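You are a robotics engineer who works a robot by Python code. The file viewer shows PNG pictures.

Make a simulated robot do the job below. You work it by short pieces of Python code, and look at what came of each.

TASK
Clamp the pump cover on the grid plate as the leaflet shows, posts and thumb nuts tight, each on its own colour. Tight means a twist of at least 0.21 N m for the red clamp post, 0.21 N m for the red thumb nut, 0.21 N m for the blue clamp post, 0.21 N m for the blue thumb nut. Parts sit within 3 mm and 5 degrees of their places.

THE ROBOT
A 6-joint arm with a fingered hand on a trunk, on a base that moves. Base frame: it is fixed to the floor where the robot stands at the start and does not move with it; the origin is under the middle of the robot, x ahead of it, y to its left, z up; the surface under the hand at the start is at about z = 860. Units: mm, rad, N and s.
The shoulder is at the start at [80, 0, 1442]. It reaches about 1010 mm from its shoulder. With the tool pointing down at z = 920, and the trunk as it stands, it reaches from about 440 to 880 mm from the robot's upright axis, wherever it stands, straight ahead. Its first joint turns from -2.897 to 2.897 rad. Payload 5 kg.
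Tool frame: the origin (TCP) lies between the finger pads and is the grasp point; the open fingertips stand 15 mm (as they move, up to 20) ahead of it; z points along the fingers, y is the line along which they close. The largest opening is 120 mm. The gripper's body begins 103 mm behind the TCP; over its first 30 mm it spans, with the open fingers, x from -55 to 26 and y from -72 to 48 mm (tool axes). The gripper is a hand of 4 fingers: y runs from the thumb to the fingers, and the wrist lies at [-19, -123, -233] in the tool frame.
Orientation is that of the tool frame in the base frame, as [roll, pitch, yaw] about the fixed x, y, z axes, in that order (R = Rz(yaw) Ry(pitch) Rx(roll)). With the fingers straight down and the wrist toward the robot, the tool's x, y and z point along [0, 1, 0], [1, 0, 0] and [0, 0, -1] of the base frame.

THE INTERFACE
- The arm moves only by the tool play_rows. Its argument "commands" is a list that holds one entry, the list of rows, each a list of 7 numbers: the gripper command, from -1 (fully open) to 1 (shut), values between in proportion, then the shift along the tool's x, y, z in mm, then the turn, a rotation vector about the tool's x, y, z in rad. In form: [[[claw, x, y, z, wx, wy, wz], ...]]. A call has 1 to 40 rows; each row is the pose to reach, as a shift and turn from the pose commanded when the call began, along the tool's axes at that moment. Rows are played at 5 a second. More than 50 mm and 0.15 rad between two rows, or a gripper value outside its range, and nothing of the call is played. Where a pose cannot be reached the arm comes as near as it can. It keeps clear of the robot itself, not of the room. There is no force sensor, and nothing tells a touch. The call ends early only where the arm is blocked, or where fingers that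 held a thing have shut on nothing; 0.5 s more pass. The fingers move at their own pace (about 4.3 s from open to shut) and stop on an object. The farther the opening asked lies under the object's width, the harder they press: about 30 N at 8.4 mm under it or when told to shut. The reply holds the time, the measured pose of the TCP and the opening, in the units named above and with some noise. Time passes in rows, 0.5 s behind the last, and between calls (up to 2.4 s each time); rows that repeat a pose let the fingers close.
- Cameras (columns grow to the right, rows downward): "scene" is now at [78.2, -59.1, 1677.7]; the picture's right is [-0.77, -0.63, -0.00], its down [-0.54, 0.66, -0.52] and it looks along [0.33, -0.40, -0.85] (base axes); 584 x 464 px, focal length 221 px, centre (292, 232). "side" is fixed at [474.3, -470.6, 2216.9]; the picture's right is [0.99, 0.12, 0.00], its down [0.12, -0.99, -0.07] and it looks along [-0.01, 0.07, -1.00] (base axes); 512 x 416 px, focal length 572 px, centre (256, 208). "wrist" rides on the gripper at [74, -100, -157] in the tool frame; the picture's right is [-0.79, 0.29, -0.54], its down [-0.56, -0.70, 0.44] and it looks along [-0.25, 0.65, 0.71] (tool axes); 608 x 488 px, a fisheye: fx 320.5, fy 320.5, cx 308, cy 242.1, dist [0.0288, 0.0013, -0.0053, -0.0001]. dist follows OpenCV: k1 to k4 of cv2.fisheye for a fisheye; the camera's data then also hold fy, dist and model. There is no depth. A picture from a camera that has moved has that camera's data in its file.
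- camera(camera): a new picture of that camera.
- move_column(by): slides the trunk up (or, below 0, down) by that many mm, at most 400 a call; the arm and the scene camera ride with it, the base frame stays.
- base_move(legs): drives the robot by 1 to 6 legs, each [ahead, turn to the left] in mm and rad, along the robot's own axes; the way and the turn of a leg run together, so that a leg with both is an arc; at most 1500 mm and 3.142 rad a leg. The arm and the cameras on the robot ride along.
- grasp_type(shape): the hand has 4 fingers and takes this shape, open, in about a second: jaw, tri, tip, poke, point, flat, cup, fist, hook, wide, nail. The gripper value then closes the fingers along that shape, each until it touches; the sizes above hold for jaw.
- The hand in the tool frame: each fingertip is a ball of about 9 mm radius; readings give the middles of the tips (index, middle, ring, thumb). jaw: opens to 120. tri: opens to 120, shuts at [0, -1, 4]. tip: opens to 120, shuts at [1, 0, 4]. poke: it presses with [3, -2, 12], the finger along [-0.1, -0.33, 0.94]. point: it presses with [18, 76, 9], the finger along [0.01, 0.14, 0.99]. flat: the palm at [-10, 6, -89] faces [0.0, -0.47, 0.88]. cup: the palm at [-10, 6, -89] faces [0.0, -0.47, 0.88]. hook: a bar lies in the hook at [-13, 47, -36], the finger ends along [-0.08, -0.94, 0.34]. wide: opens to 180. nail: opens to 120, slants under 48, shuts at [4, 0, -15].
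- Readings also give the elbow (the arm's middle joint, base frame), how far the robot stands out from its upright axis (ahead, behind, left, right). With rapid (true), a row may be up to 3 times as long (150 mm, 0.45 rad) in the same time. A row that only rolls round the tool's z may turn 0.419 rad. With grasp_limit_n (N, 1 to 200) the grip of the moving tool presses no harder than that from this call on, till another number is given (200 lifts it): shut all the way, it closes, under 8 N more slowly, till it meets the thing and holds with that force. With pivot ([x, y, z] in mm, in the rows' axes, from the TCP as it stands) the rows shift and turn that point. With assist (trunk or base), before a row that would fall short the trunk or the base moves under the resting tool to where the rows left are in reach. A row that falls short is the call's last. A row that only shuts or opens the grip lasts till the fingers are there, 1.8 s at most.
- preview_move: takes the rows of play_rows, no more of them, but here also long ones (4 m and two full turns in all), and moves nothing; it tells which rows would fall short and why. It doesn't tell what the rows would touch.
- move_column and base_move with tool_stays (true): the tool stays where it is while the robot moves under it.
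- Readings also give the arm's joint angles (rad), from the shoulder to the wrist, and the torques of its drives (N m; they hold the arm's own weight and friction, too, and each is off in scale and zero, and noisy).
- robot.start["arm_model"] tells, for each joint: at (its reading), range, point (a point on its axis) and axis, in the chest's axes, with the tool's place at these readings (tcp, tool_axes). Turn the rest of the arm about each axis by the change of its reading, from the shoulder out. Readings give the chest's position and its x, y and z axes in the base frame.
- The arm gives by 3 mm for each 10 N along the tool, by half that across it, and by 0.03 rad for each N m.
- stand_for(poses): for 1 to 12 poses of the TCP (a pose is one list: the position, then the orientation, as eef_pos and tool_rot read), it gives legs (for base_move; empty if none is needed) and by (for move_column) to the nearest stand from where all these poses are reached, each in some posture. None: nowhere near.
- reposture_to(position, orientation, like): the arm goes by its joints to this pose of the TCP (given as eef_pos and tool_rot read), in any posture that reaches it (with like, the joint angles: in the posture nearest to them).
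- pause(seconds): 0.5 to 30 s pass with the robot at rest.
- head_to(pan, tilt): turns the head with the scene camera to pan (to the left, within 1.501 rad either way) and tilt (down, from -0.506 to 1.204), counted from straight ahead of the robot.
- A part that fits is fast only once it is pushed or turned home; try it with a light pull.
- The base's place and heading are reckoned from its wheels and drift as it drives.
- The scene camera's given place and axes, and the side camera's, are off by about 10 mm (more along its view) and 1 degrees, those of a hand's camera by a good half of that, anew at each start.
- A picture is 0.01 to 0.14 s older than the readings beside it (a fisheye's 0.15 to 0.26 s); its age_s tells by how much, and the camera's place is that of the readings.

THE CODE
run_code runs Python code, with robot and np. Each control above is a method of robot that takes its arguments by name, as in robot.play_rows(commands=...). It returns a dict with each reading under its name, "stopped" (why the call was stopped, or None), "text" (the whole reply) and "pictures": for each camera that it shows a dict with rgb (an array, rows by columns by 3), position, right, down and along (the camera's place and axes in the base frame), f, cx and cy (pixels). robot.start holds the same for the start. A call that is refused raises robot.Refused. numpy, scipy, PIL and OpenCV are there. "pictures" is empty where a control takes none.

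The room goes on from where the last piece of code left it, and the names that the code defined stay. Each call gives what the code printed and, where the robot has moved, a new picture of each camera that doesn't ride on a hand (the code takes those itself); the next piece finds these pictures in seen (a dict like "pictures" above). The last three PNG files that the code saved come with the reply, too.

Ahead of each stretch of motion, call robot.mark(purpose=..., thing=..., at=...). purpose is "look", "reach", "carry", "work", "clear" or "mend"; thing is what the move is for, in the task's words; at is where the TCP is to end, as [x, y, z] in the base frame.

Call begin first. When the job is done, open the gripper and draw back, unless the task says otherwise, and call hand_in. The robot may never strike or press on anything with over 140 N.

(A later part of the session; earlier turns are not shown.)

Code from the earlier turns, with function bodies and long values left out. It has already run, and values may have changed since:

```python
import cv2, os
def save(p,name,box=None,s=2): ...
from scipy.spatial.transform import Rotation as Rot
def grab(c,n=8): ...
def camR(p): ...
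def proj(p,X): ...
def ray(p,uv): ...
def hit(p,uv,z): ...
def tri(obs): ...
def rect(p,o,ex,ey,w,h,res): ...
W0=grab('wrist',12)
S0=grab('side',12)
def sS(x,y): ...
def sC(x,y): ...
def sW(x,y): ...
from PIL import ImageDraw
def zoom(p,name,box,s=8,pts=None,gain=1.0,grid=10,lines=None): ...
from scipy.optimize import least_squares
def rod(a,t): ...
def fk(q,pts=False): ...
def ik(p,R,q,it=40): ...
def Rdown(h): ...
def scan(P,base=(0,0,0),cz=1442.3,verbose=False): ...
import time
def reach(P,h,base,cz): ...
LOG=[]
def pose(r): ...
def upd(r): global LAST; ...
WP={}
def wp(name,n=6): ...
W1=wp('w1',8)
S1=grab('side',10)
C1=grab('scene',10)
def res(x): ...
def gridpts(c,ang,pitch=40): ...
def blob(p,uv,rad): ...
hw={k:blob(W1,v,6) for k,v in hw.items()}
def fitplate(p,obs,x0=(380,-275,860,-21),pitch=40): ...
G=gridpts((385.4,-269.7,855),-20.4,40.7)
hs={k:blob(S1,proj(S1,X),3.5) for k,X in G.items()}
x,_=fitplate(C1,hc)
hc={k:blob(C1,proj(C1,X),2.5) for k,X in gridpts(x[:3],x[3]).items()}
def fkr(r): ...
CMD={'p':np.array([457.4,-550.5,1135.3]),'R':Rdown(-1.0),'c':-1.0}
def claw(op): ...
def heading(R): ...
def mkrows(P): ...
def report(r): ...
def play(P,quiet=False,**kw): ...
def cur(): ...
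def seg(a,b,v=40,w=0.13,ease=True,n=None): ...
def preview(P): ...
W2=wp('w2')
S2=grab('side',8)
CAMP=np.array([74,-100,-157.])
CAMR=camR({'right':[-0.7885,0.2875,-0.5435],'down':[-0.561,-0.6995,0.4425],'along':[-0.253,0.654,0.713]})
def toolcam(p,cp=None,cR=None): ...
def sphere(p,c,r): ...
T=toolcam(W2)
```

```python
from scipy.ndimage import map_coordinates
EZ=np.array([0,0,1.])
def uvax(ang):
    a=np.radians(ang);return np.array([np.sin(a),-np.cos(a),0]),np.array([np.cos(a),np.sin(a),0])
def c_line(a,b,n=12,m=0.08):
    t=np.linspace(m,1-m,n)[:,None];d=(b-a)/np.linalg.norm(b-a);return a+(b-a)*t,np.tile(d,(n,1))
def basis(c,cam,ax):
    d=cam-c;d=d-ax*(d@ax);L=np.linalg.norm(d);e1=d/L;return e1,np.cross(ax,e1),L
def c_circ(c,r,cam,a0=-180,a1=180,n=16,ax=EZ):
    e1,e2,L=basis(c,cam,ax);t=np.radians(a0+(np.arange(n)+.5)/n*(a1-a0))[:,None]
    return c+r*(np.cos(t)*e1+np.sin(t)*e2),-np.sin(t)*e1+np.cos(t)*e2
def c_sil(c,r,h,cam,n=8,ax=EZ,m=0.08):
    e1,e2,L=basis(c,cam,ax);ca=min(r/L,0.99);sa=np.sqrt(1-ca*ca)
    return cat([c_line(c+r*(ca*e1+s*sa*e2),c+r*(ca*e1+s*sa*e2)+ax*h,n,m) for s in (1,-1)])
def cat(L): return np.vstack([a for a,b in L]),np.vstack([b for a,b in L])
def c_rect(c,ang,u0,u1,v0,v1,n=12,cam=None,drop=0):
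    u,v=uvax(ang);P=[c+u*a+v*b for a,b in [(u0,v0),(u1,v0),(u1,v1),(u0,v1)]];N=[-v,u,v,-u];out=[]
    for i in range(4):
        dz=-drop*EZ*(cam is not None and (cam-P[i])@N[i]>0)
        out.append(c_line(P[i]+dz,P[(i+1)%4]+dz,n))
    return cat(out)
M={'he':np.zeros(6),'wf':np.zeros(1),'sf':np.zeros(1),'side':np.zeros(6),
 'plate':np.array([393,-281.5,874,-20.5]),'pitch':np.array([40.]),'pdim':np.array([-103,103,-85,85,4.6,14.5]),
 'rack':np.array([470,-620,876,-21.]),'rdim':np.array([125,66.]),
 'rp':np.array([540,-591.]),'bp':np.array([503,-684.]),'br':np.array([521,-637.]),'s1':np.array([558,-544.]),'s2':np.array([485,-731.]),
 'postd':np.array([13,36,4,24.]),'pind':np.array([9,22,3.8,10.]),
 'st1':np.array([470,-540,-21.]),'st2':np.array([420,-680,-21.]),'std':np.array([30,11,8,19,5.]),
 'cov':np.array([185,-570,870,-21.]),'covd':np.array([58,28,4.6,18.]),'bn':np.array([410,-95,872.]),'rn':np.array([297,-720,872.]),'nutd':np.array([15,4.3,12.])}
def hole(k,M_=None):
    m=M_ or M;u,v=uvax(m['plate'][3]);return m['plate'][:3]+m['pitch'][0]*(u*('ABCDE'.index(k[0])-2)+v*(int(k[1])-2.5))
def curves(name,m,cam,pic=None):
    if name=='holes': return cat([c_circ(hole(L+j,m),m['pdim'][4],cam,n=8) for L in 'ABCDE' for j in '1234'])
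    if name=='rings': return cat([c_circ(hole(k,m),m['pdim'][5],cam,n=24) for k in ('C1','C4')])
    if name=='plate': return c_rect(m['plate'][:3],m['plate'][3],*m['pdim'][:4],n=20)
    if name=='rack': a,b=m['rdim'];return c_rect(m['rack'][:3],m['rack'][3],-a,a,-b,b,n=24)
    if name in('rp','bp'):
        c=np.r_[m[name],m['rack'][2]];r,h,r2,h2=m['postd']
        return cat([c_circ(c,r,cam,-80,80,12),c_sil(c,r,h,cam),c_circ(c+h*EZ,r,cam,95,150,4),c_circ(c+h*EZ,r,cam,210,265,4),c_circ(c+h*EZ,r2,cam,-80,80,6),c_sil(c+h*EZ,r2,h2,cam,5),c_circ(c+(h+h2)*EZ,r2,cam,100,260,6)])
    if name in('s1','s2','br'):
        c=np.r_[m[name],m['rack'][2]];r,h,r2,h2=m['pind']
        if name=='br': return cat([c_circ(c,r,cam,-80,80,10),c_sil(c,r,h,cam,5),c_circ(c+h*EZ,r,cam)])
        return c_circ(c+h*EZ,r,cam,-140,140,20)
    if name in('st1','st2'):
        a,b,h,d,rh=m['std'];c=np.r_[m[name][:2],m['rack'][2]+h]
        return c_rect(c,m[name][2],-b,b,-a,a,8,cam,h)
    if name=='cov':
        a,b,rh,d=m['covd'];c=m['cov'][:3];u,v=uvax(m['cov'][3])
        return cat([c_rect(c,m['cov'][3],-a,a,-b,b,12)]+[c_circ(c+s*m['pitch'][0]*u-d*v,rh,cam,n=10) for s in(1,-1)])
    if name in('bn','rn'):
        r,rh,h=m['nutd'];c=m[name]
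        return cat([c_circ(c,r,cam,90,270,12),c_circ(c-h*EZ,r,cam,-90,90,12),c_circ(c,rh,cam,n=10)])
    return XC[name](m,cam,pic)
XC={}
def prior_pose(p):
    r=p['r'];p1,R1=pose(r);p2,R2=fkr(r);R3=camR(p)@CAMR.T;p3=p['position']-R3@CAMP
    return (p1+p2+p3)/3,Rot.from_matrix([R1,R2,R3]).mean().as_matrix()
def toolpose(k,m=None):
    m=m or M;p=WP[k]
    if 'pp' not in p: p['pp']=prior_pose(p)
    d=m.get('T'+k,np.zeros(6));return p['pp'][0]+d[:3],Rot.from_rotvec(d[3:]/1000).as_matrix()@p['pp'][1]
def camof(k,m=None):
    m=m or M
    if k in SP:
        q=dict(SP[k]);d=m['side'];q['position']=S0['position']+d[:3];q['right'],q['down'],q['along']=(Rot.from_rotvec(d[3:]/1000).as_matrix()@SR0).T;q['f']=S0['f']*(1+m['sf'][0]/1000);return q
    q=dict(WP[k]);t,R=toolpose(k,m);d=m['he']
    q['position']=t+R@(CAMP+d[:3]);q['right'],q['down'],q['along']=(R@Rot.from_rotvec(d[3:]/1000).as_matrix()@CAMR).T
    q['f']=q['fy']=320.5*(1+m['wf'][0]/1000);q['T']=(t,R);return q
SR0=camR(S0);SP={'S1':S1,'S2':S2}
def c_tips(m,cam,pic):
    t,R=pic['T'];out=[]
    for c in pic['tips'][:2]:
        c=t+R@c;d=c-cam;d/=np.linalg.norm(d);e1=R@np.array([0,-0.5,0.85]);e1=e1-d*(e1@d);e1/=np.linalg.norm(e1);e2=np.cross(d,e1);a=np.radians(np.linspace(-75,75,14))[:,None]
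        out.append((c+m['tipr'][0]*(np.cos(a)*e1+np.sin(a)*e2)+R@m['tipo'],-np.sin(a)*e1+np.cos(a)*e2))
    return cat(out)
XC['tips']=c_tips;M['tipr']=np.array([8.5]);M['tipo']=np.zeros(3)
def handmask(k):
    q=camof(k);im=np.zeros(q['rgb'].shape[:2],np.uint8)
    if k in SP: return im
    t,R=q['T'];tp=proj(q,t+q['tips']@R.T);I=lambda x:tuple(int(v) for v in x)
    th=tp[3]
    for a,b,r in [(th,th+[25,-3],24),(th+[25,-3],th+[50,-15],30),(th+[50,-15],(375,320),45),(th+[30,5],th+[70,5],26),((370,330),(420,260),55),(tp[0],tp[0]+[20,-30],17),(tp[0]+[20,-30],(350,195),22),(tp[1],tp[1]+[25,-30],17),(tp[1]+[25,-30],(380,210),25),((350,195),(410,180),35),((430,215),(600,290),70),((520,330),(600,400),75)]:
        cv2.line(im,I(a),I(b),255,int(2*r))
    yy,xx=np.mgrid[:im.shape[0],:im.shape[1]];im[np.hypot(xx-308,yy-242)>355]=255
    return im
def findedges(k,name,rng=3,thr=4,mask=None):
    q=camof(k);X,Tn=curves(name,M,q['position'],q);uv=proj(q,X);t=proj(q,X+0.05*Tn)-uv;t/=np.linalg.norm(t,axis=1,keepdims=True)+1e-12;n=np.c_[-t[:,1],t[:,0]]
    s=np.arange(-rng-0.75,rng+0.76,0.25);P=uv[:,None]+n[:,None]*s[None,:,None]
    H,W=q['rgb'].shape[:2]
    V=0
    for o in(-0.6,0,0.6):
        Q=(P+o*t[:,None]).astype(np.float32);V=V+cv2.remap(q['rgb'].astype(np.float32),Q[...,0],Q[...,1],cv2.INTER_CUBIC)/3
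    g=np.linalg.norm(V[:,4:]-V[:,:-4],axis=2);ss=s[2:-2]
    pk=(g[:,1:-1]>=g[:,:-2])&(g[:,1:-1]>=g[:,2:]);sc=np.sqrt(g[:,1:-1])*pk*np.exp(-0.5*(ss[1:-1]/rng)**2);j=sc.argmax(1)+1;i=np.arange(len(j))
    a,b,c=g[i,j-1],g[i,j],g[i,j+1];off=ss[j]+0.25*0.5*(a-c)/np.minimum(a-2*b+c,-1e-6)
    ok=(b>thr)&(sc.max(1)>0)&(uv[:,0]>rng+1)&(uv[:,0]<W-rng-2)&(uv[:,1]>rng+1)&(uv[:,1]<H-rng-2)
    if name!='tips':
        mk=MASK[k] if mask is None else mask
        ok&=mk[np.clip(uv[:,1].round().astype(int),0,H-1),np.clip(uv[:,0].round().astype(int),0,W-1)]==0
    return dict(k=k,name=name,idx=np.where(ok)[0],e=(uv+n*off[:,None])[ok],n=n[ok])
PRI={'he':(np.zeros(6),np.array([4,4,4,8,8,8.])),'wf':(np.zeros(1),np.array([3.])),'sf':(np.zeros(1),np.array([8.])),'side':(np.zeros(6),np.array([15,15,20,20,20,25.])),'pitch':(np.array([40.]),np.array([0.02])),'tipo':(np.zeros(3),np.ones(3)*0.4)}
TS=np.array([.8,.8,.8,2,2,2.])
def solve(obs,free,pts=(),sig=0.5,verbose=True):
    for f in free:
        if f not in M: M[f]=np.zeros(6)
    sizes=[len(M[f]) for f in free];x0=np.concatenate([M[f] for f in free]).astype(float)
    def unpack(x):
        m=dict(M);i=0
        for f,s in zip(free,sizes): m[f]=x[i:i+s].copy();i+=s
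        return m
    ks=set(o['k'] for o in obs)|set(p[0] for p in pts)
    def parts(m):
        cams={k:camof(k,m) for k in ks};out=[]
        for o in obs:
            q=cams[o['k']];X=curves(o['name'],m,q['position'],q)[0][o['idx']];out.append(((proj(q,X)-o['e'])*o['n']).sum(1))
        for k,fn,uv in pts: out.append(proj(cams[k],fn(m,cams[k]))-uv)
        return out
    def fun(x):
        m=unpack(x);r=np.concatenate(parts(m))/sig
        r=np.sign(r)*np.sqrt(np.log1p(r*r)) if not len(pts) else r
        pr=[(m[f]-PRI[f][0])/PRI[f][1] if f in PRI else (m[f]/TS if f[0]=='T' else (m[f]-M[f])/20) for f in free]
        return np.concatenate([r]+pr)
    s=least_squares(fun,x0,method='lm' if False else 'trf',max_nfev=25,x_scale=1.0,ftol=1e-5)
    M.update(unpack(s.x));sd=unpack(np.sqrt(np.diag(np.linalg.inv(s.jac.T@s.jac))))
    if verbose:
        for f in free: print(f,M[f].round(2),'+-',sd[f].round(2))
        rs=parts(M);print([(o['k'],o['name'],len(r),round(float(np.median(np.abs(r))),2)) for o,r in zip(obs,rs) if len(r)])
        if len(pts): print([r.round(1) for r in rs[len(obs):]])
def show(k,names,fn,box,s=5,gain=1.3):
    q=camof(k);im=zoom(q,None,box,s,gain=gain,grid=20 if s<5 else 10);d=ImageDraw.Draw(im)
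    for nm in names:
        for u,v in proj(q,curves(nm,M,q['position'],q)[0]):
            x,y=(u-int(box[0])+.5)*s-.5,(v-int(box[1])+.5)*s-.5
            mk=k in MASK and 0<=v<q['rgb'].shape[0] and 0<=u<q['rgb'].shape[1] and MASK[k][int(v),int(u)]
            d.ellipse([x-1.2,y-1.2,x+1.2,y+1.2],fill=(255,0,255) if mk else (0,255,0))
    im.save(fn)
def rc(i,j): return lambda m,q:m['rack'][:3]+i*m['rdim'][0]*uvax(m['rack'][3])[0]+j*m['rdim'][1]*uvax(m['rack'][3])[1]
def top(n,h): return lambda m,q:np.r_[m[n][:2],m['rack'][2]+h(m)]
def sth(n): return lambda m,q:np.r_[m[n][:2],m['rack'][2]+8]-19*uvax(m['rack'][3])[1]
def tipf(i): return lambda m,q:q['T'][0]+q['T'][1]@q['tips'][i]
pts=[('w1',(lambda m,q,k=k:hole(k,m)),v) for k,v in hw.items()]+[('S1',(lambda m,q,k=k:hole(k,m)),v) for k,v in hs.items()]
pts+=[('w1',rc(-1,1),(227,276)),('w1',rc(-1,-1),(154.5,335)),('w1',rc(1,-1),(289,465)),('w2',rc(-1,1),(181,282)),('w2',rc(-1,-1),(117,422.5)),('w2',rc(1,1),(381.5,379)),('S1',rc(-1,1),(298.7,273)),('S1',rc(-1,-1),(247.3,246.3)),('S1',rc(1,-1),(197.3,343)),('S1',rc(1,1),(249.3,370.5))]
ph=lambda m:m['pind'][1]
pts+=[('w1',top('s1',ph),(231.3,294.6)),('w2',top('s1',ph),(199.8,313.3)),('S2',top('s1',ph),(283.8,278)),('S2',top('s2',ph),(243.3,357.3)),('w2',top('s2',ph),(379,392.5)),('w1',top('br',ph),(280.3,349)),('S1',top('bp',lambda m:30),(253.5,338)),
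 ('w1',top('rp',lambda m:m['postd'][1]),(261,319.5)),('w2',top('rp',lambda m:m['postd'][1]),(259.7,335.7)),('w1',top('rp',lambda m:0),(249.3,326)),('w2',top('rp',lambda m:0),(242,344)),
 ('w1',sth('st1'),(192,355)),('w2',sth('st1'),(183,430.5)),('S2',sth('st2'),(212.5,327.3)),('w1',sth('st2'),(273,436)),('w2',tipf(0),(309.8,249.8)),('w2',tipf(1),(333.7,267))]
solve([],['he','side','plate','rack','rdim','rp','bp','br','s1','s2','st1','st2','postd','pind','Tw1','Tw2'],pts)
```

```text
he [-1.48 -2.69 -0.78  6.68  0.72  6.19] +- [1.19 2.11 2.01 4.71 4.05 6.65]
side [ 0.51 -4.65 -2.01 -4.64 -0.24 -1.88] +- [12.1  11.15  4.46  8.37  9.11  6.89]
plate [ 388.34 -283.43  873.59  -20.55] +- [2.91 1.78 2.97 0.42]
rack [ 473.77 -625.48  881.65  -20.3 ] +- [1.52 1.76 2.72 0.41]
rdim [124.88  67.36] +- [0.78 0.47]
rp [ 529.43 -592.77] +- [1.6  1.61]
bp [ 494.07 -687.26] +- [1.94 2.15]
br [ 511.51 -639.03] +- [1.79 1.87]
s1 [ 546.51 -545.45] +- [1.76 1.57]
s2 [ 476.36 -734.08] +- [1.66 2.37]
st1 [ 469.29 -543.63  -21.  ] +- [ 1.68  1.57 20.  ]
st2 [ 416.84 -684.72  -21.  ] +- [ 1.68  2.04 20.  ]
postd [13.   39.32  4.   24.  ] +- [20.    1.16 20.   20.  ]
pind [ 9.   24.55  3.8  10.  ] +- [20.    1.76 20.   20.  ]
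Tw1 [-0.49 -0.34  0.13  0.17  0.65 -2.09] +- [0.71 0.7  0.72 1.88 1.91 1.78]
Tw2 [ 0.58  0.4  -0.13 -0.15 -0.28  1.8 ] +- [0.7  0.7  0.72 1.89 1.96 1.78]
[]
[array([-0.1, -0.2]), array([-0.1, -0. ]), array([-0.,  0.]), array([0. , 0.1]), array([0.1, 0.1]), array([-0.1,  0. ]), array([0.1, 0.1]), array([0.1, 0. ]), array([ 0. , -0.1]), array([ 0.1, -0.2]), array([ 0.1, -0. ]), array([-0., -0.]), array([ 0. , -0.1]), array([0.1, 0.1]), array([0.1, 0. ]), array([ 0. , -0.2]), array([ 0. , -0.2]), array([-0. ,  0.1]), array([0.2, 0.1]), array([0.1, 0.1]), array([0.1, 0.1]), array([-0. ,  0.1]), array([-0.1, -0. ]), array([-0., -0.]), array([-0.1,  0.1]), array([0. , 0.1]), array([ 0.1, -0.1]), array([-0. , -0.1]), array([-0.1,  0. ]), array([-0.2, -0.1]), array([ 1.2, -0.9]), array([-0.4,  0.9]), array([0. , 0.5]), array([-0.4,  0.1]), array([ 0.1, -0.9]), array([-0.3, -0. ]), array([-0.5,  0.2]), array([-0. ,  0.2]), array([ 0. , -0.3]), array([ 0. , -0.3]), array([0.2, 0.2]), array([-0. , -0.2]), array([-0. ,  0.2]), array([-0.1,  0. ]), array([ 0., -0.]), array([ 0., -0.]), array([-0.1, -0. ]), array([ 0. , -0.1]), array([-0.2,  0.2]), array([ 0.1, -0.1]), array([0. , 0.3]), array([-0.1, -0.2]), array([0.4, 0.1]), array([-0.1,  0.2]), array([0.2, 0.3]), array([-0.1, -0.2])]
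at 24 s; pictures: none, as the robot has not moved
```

```python
MASK={k:handmask(k) for k in ['w1','w2','S1','S2']}
def poly(k,P): cv2.fillPoly(MASK[k],[np.array(P,np.int32)],255)
poly('S2',[(135,230),(185,285),(215,317),(250,328),(280,343),(320,340),(310,300),(275,284),(255,282),(262,232),(242,230),(238,270),(185,230)])
poly('S1',[(90,230),(120,300),(150,330),(245,322),(292,308),(290,276),(265,270),(235,270),(220,262),(190,230)])
q=camof('S2')
h1,h2=hit(q,(125.3,248.8),868),hit(q,(110,279.8),868);print(h1,h2,np.linalg.norm(h1-h2))
M['cov']=np.r_[hit(q,(125.3,268),868),-20.]
M['bn']=hit(q,(247,85.5),872);M['rn']=hit(q,(167.2,338.9),872)
USE={'w1':['holes','rings','plate','rack','rp','br','s1','st1','st2','tips'],'w2':['rack','rp','s1','s2','st1','st2','plate','tips'],'S2':['holes','rings','plate','rack','bp','s1','s2','st1','st2','cov','bn','rn']}
WORLD=['he','side','plate','pdim','rack','rdim','rp','bp','br','s1','s2','st1','st2','std','postd','pind','cov','covd','bn','rn','nutd','tipr','tipo']
t0=time.time()
for rng in (2.5,1.5):
    OBS={k:[findedges(k,n,rng) for n in USE[k]] for k in USE}
    solve(sum(OBS.values(),[]),WORLD+['Tw1','Tw2'],verbose=rng<2)
print(time.time()-t0)
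show('w2',USE['w2'],'a.png',(100,220,400,488),4.5)
show('w1',USE['w1'],'b.png',(0,185,370,480),4)
show('S2',USE['S2'],'c.png',(95,70,310,380),4,1.0)
```

```text
[ 170.773 -524.412  868.   ] [ 144.783 -600.492  868.   ] 80.39666066664181
he [-1.74 -5.   -2.15  3.73  1.78 -1.67] +- [0.95 1.01 1.11 2.71 2.39 4.4 ]
side [-0.19 -8.38 -1.89 -1.15  0.25  8.05] +- [7.31 6.82 2.3  5.19 5.5  4.59]
plate [ 385.27 -283.89  876.26  -20.02] +- [1.76 1.21 1.53 0.27]
pdim [-104.64  104.65  -86.97   87.91    4.55   14.23] +- [0.33 0.19 0.4  0.18 0.07 0.12]
rack [ 473.86 -624.57  882.5   -20.  ] +- [1.11 1.12 1.48 0.27]
rdim [125.07  67.94] +- [0.37 0.21]
rp [ 529.18 -591.38] +- [1.11 1.01]
bp [ 494.42 -685.48] +- [1.19 1.15]
br [ 512.07 -638.47] +- [1.14 1.09]
s1 [ 546.4  -544.35] +- [1.13 0.96]
s2 [ 477.47 -732.89] +- [1.27 1.3 ]
st1 [ 468.63 -542.84  -19.93] +- [1.09 1.01 0.39]
st2 [ 417.34 -684.26  -19.94] +- [1.16 1.27 0.49]
std [30.87 10.73  9.48 19.    5.  ] +- [ 0.12  0.11  0.49 20.   20.  ]
postd [12.1  39.13  3.43 25.2 ] +- [0.09 0.61 0.13 0.71]
pind [ 8.72 23.56  3.8  10.  ] +- [ 0.08  0.52 20.   20.  ]
cov [ 176.79 -570.94  869.48  -18.54] +- [ 2.6   2.05 10.83  0.41]
covd [59.92 28.89  4.61 20.03] +- [0.53 0.33 0.27 0.47]
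bn [ 403.16 -104.22  872.55] +- [ 2.66  4.98 17.06]
rn [ 297.2  -720.55  871.83] +- [ 2.65  3.46 17.25]
nutd [14.61  4.89  9.75] +- [0.32 0.28 2.91]
tipr [8.64] +- [0.21]
tipo [ 0.07 -0.03  0.02] +- [0.39 0.39 0.4 ]
Tw1 [-0.58 -0.64  0.28 -0.27  0.94 -1.12] +- [0.65 0.64 0.61 1.68 1.78 1.52]
Tw2 [ 0.58  0.66 -0.29 -0.39 -0.78  0.6 ] +- [0.65 0.65 0.61 1.69 1.76 1.53]
[('w1', 'holes', 77, 0.15), ('w1', 'rings', 24, 0.12), ('w1', 'plate', 42, 0.07), ('w1', 'rack', 71, 0.1), ('w1', 'rp', 58, 0.16), ('w1', 'br', 36, 0.17), ('w1', 's1', 20, 0.17), ('w1', 'st1', 32, 0.11), ('w1', 'st2', 12, 0.09), ('w1', 'tips', 28, 0.38), ('w2', 'rack', 73, 0.14), ('w2', 'rp', 53, 0.21), ('w2', 's1', 20, 0.15), ('w2', 's2', 17, 0.22), ('w2', 'st1', 32, 0.07), ('w2', 'st2', 28, 0.08), ('w2', 'plate', 2, 0.02), ('w2', 'tips', 28, 0.31), ('S2', 'holes', 160, 0.13), ('S2', 'rings', 48, 0.09), ('S2', 'plate', 80, 0.17), ('S2', 'rack', 61, 0.11), ('S2', 'bp', 56, 0.09), ('S2', 's1', 20, 0.11), ('S2', 's2', 20, 0.05), ('S2', 'st1', 9, 0.11), ('S2', 'st2', 32, 0.05), ('S2', 'cov', 68, 0.03), ('S2', 'bn', 34, 0.08), ('S2', 'rn', 34, 0.07)]
9.722865581512451
at 24 s; pictures: a.png, b.png, c.png
```

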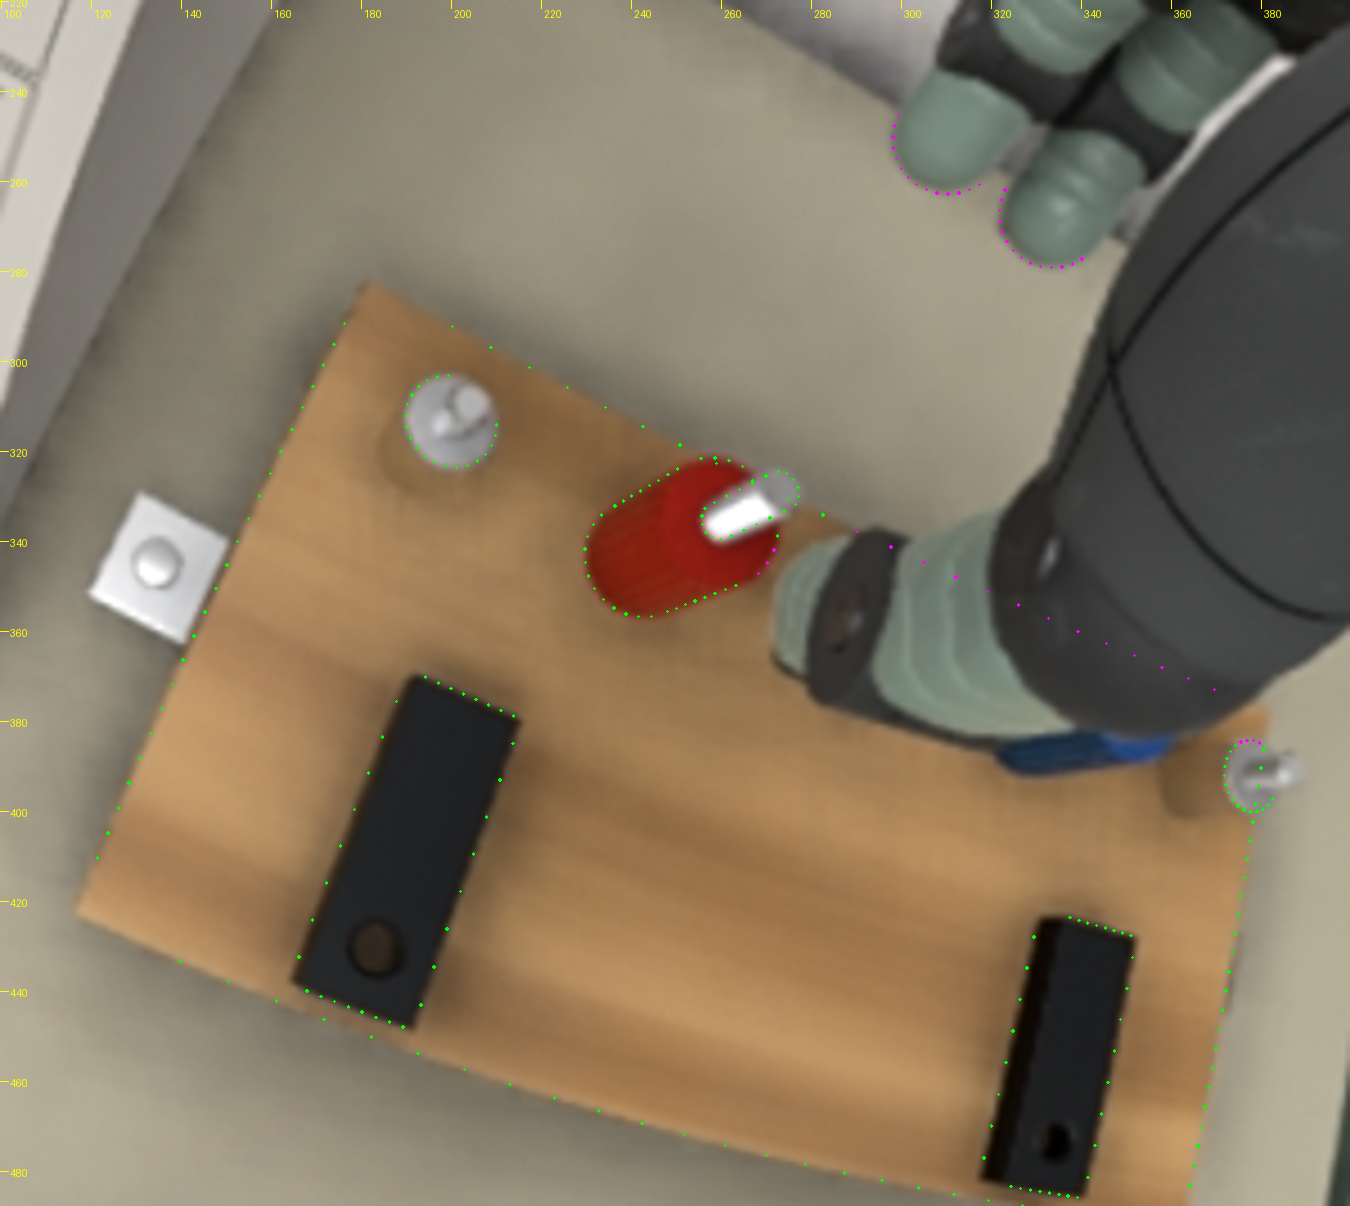

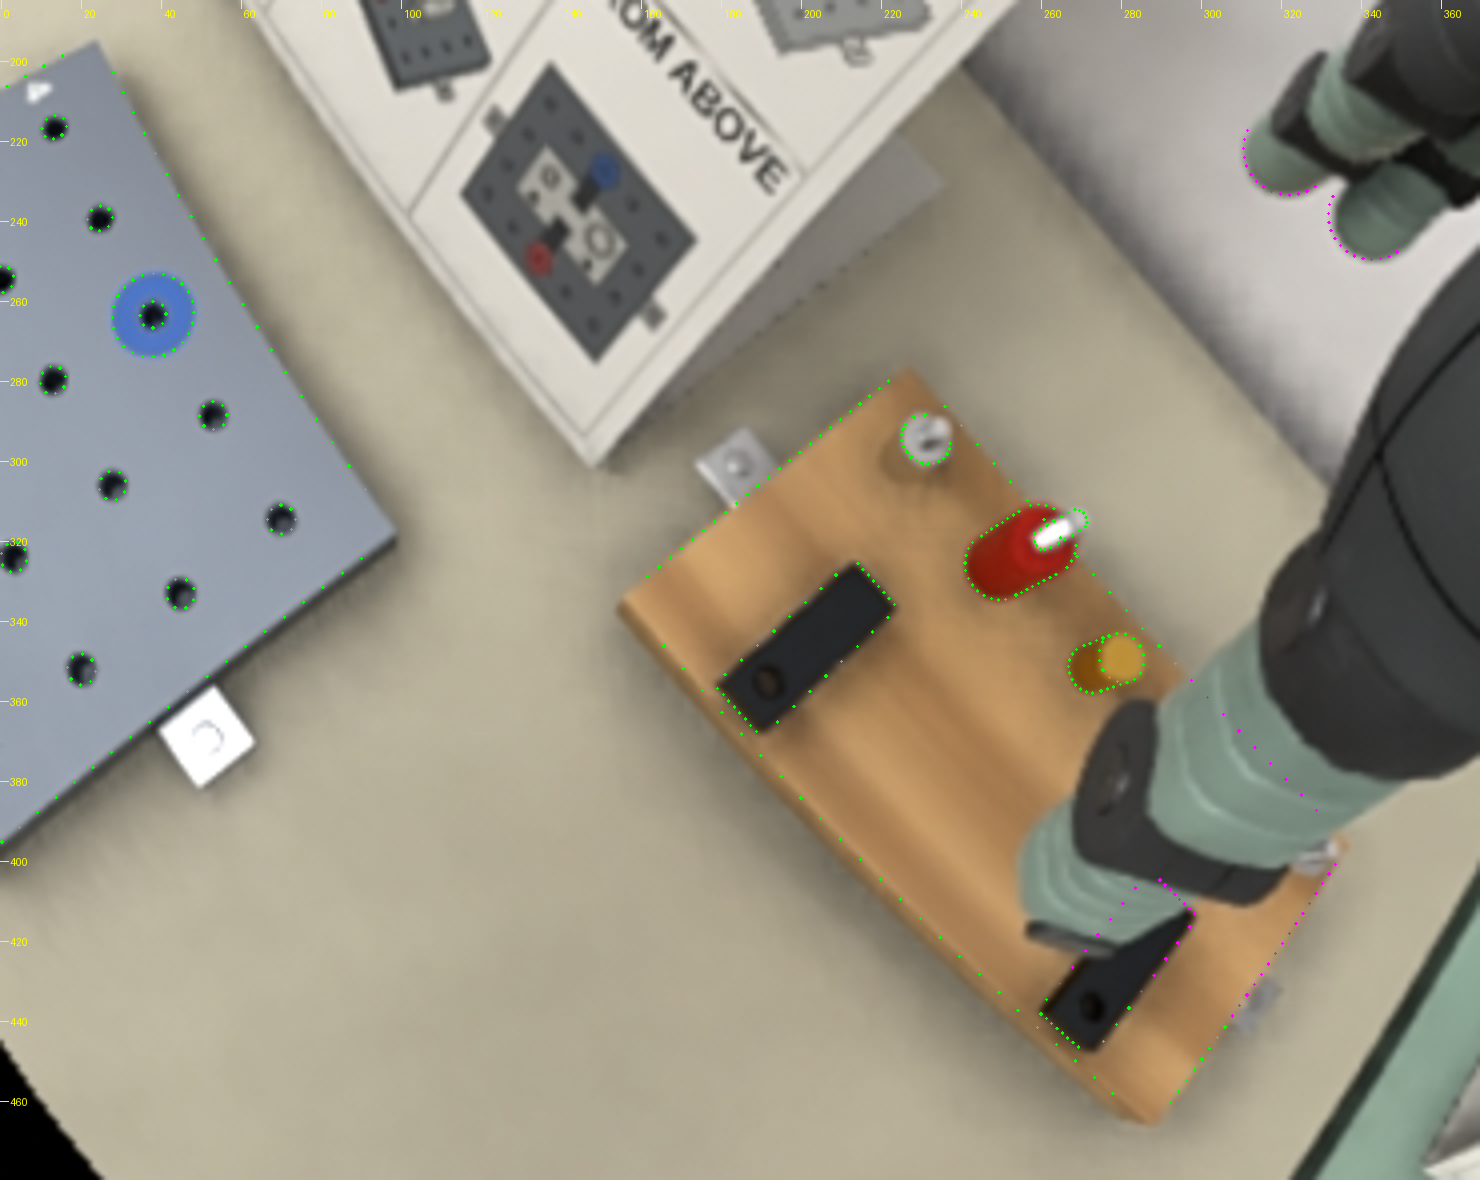

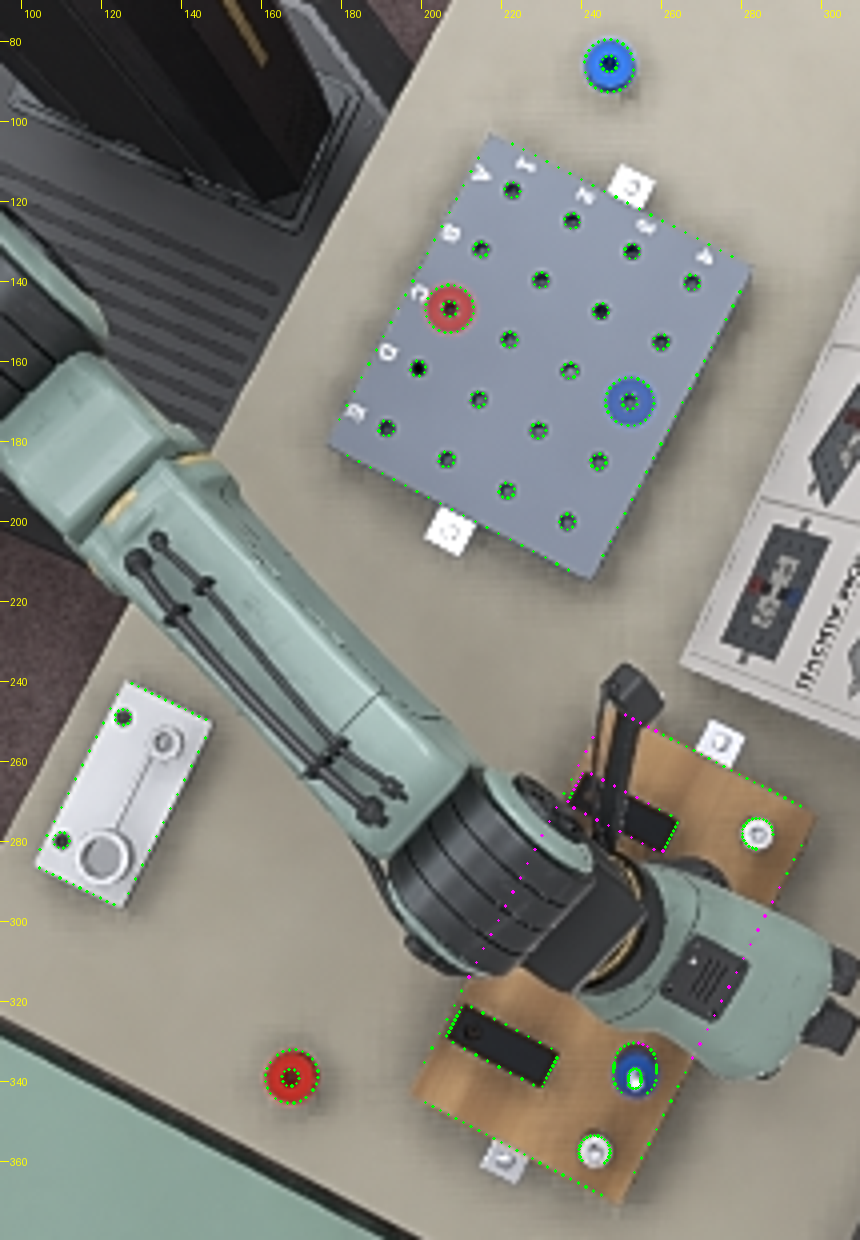

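```python
def off(k):
    t,R=toolpose(k);c=WP[k]['r']['cmd'];return t-c['p'],Rot.from_matrix(R@c['R'].T).as_rotvec()
print(off('w2'))
OFF=np.array([-0.7,-1.4,0.6]);ROFF=np.array([0.002,0.001,0.001])
def tgt(p,h,c):
    R=Rdown(h) if np.isscalar(h) else h
    return (np.asarray(p,float)-OFF,Rot.from_rotvec(-ROFF).as_matrix()@R,c)
g=np.r_[M['rp'],908.5]-1.2*Rdown(-25)[:,1]
robot.mark(purpose='reach',thing='red clamp post',at=g.round(1).tolist())
a=tgt(g+[0,0,45],-25,claw(44));b=tgt(g,-25,claw(44))
play(seg(cur(),a,n=2,ease=False)+seg(a,b,n=4))
wp('w3');MASK['w3']=handmask('w3')
USE['w3']=['rack','rp','s1','st1','st2','s2','tips']
def reg(k,names=None,free=(),rngs=(4,2,1.5),verbose=True):
    names=names or USE[k];USE[k]=names
    if k not in MASK: MASK[k]=handmask(k)
    for rng in rngs:
        OBS[k]=[findedges(k,n,rng) for n in names];solve(OBS[k],['T'+k]+list(free),verbose=verbose and rng==rngs[-1])
reg('w3')
solve(sum(OBS.values(),[]),WORLD+['Tw1','Tw2','Tw3'])
show('w3',USE['w3'],'a.png',(80,180,440,488),4)
print(off('w2'),off('w3'))
t,R=toolpose('w3');print(R.T@(np.r_[M['rp'],M['rack'][2]]-t))
```

```text
(array([-0.471, -1.593,  0.553]), array([0.003, 0.002, 0.002]))
t 25.1 stop None cmd [ 528.8 -589.5  907.9] h -25.1 | eef-cmd [ 1.7  0.2 -1.1] [-0.  1.  5.] | fk-cmd [ 1.1 -0.1  0.4] [-1.  1.  5.]
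   gap 43.7 tips [[10.5, 31.2, 5.0], [-10.6, 31.4, 5.0], [-33.2, -7.3, -65.0], [0.4, -32.5, 3.0]] tq [0.95, 24.92, 0.53, 11.1, 0.37, 1.29, 0.25] q [-1.203, 0.541, 0.0, 0.995, 0.175, -0.908, -0.297] cz 1520.9
Tw3 [-1.09 -0.01  1.34  0.84  0.61 -0.15] +- [0.06 0.06 0.14 0.96 1.35 0.69]
[('w3', 'rack', 67, 0.13), ('w3', 'rp', 15, 0.15), ('w3', 's1', 19, 0.25), ('w3', 'st1', 32, 0.12), ('w3', 'st2', 23, 0.12), ('w3', 's2', 20, 0.39), ('w3', 'tips', 21, 0.76)]
he [-2.86 -5.55 -2.45  3.92  2.75 -7.3 ] +- [0.82 0.93 1.04 2.17 1.86 3.92]
side [-0.69 -8.23 -1.16 -1.59  0.18 13.92] +- [7.25 6.56 2.23 4.94 5.43 4.08]
plate [ 383.66 -284.75  876.27  -19.69] +- [1.56 1.09 1.44 0.24]
pdim [-104.69  104.67  -87.     87.94    4.55   14.24] +- [0.33 0.19 0.4  0.18 0.07 0.12]
rack [ 474.33 -625.16  881.67  -19.66] +- [0.92 0.99 1.28 0.24]
rdim [125.24  68.03] +- [0.34 0.2 ]
rp [ 529.59 -591.73] +- [0.93 0.89]
bp [ 495.24 -686.03] +- [1.01 1.03]
br [ 512.65 -638.9 ] +- [0.96 0.97]
s1 [ 546.46 -544.5 ] +- [0.96 0.85]
s2 [ 478.54 -733.56] +- [1.06 1.15]
st1 [ 468.62 -543.35  -19.6 ] +- [0.93 0.9  0.3 ]
st2 [ 418.03 -685.31  -19.54] +- [0.98 1.13 0.41]
std [30.93 10.81  9.51 19.    5.  ] +- [ 0.1   0.09  0.3  20.   20.  ]
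postd [12.13 39.12  3.46 25.25] +- [0.08 0.56 0.13 0.7 ]
pind [ 8.78 23.84  3.8  10.  ] +- [ 0.06  0.37 20.   20.  ]
cov [ 177.03 -573.08  870.77  -18.21] +- [ 2.52  1.87 10.81  0.39]
covd [59.89 28.88  4.61 20.02] +- [0.53 0.33 0.27 0.47]
bn [ 400.51 -104.91  872.56] +- [ 2.42  4.93 17.06]
rn [ 298.11 -722.14  871.93] +- [ 2.54  3.41 17.25]
nutd [14.62  4.89  9.76] +- [0.32 0.28 2.91]
tipr [8.57] +- [0.19]
tipo [ 0.07 -0.05  0.02] +- [0.39 0.39 0.4 ]
Tw1 [-0.53 -0.92 -0.01 -0.63  0.87 -1.28] +- [0.61 0.59 0.56 1.59 1.71 1.35]
Tw2 [ 1.08  0.79 -0.71 -0.42 -1.13  0.75] +- [0.51 0.5  0.5  1.51 1.65 1.29]
Tw3 [-0.55  0.17  0.72  0.56  0.44 -0.18] +- [0.52 0.52 0.54 1.5  1.63 1.31]
[('w1', 'holes', 77, 0.14), ('w1', 'rings', 24, 0.12), ('w1', 'plate', 42, 0.06), ('w1', 'rack', 71, 0.11), ('w1', 'rp', 58, 0.16), ('w1', 'br', 36, 0.19), ('w1', 's1', 20, 0.17), ('w1', 'st1', 32, 0.13), ('w1', 'st2', 12, 0.1), ('w1', 'tips', 28, 0.47), ('w2', 'rack', 73, 0.13), ('w2', 'rp', 53, 0.21), ('w2', 's1', 20, 0.14), ('w2', 's2', 17, 0.18), ('w2', 'st1', 32, 0.07), ('w2', 'st2', 28, 0.09), ('w2', 'plate', 2, 0.07), ('w2', 'tips', 28, 0.19), ('S2', 'holes', 160, 0.12), ('S2', 'rings', 48, 0.1), ('S2', 'plate', 80, 0.16), ('S2', 'rack', 61, 0.11), ('S2', 'bp', 56, 0.09), ('S2', 's1', 20, 0.09), ('S2', 's2', 20, 0.04), ('S2', 'st1', 9, 0.08), ('S2', 'st2', 32, 0.07), ('S2', 'cov', 68, 0.03), ('S2', 'bn', 34, 0.08), ('S2', 'rn', 34, 0.07), ('w3', 'rack', 67, 0.12), ('w3', 'rp', 15, 0.18), ('w3', 's1', 19, 0.22), ('w3', 'st1', 32, 0.1), ('w3', 'st2', 23, 0.14), ('w3', 's2', 20, 0.31), ('w3', 'tips', 21, 0.54)]
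(array([ 0.025, -1.468,  0.127]), array([0.003, 0.001, 0.002])) (array([1.398, 0.443, 0.286]), array([0.001, 0.001, 0.004]))
[-2.667  0.586 26.52 ]
at 25 s; pictures: scene, side, a.png
```

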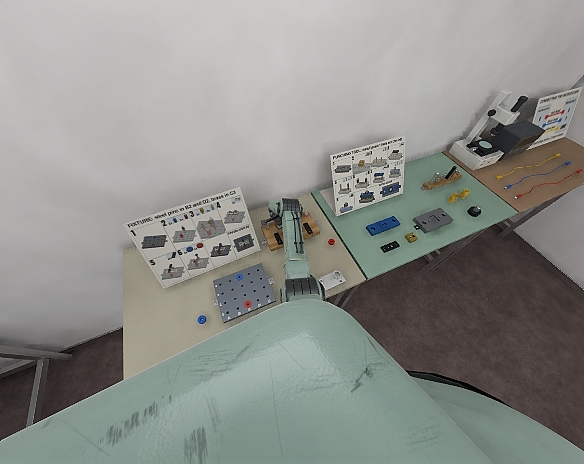

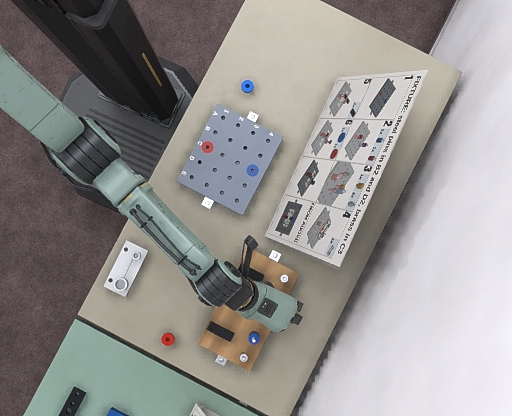

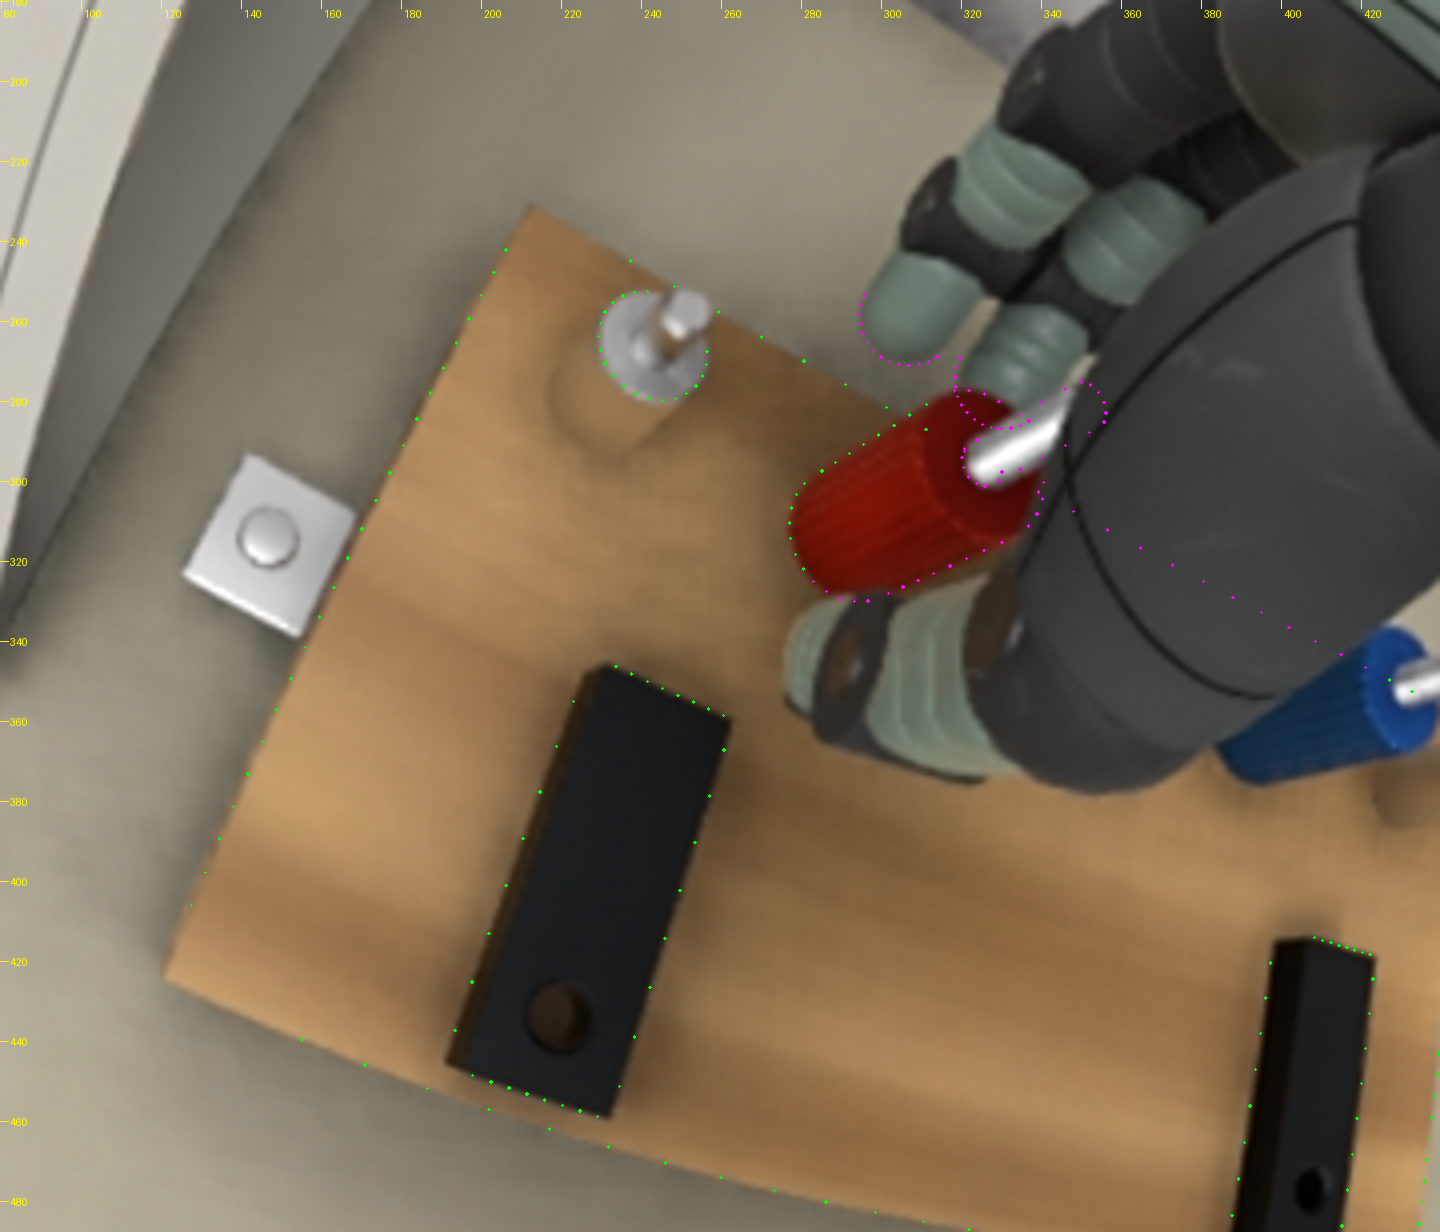

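```python
p,R,c=cur();p2=p+R@np.array([-2.7,-0.5,0])
play([(p2,R,claw(34)),(p2,R,claw(26)),(p2,R,1.0),(p2,R,1.0)],grasp_limit_n=200)
wp('w4');reg('w4',['rack','rp','s1','st1','st2'])
show('w4',USE['w4']+['tips'],'a.png',(200,220,400,400),6)
t,R=toolpose('w4');print(R.T@(np.r_[M['rp'],M['rack'][2]]-t),off('w4'))
```

```text
t 27.8 stop None cmd [ 527.2 -591.7  907.9] h -25.1 | eef-cmd [-0.1 -1.3 -0.2] [-2.  2.  4.] | fk-cmd [ 0.2 -1.3 -1.2] [-3.  1.  3.]
   gap 16.6 tips [[11.4, 16.6, 3.8], [-10.1, 10.1, 4.5], [-33.4, -7.7, -72.5], [0.8, -20.2, 2.5]] tq [-0.49, 25.64, 0.86, 10.22, 0.94, 1.15, 0.42] q [-1.197, 0.539, 0.0, 1.0, 0.176, -0.911, -0.302] cz 1518.8
Tw4 [ 0.4   0.86 -0.72  0.27 -0.86  0.8 ] +- [0.06 0.06 0.14 0.99 1.41 0.77]
[('w4', 'rack', 66, 0.14), ('w4', 'rp', 7, 0.72), ('w4', 's1', 20, 0.26), ('w4', 'st1', 32, 0.12), ('w4', 'st2', 23, 0.12)]
[ 1.453  1.165 25.63 ] (array([ 0.715, -0.755, -0.603]), array([-0.002,  0.   ,  0.004]))
at 28 s; pictures: scene, side, a.png
```

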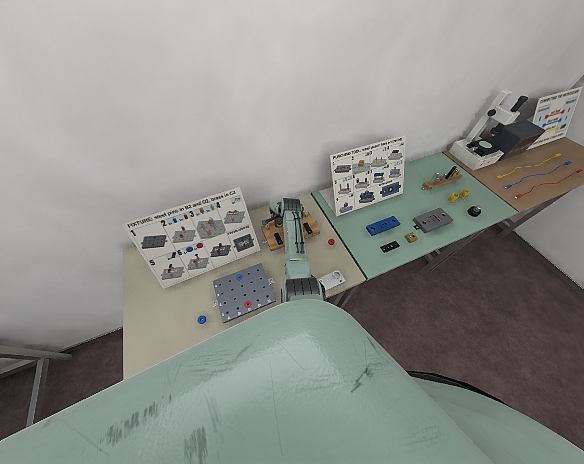

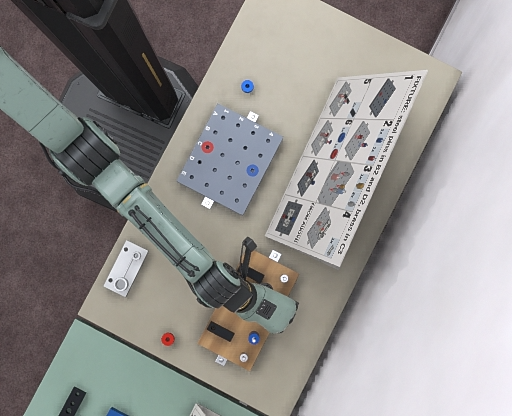

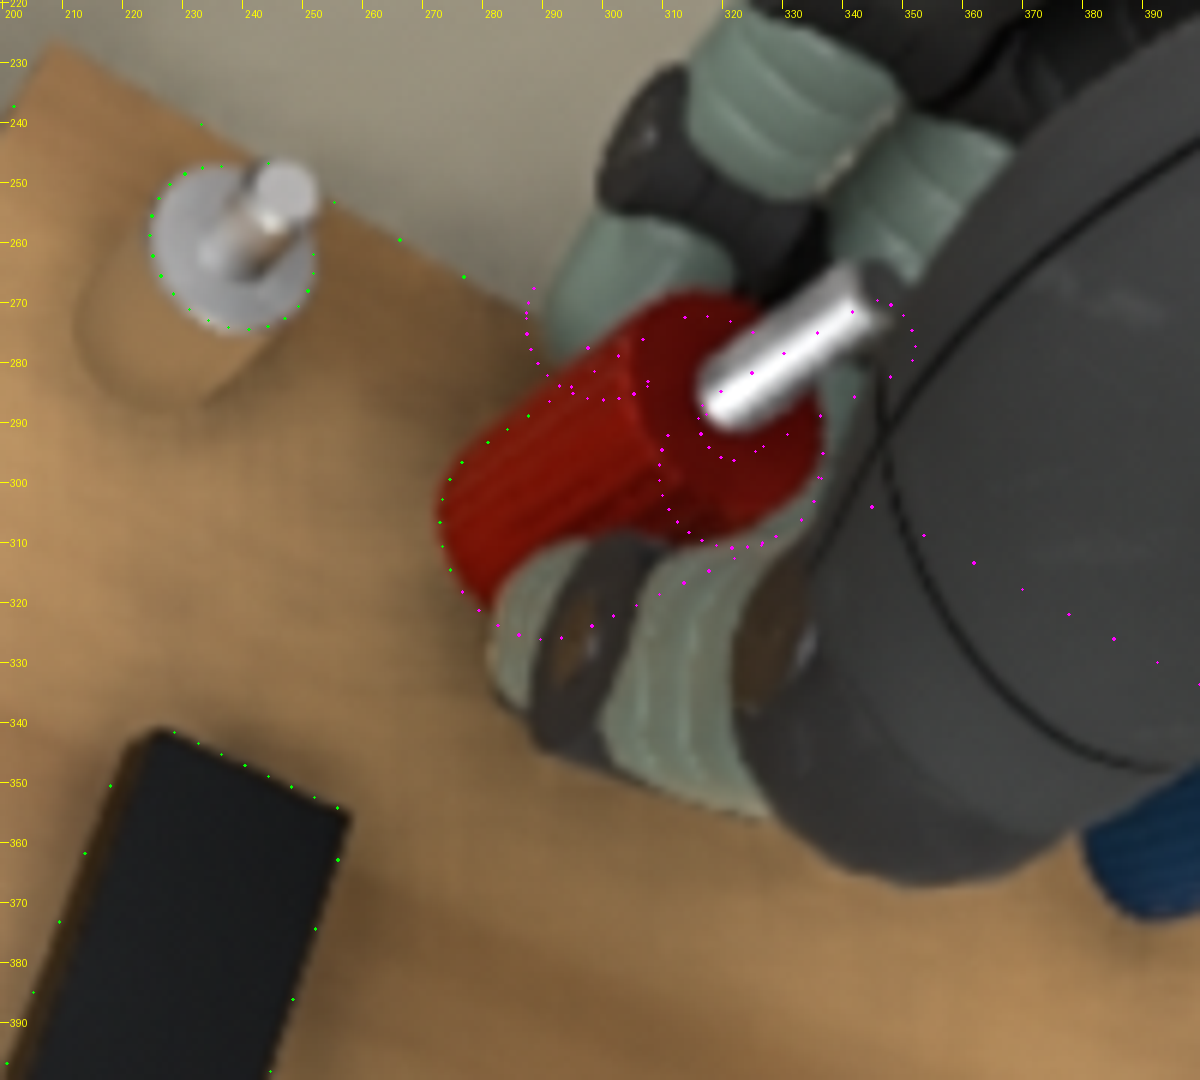

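```python
def heldpose(m,pic,key='H'):
    t,R=pic['T'];h=m[key];ax=np.array([h[3]/100,h[4]/100,-1]);ax/=np.linalg.norm(ax);return t+R@h[:3],R@ax
def c_hpost(m,cam,pic):
    c,ax=heldpose(m,pic);r,h,r2,h2=m['postd']
    return cat([c_circ(c,r,cam,-85,85,16,ax),c_sil(c,r,h,cam,14,ax),c_circ(c+h*ax,r,cam,-150,150,26,ax),c_circ(c+h*ax,r2,cam,-80,80,8,ax),c_sil(c+h*ax,r2,h2*.85,cam,8,ax)])
XC['hpost']=c_hpost
def thumbmask(k,dil=3):
    a=WP[k]['rgb'];im=np.zeros(a.shape[:2],np.uint8);q=camof(k);t,R=q['T'];th=proj(q,t+R@q['tips'][3])
    P=[th+[-16,8],th+[-14,-8],th+[-6,-16],th+[8,-19],th+[18,-17],th+[30,-19],(338,303),(348,287),(375,255),(420,215),(600,215),(600,400),(350,385),th+[20,32],th+[-10,22]]
    cv2.fillPoly(im,[np.array(P).round().astype(np.int32)],255);return cv2.dilate(im,np.ones((dil,dil),np.uint8))
def fithold(k,name,free=('H',),rngs=(5,3,1.5),mask=None,thr=3):
    mk=thumbmask(k) if mask is None else mask
    for rng in rngs:
        o=findedges(k,name,rng,mask=mk,thr=thr);solve([o],list(free),verbose=rng==rngs[-1])
    WP[k]['H']=M['H'].copy();MASK[k+'h']=mk
    c,ax=heldpose(M,camof(k));print('world',c,'tilt deg',np.degrees(ax[:2]));return c,ax
def showh(k,names,fn='a.png',box=(220,230,390,390),s=7,gain=1.5):
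    old=MASK[k];MASK[k]=MASK.get(k+'h',old);show(k,names,fn,box,s,gain);MASK[k]=old
M['H']=np.array([1.45,1.2,25.6,3,4.])
fithold('w4','hpost');showh('w4',['hpost'])
```

```text
H [ 2.2   0.92 24.88  2.33  9.  ] +- [0.28 0.54 0.85 0.48 0.68]
[('w4', 'hpost', 76, 0.27)]
world [ 529.686 -590.945  882.412] tilt deg [ 5.18  -0.735]
at 28 s; pictures: a.png
```

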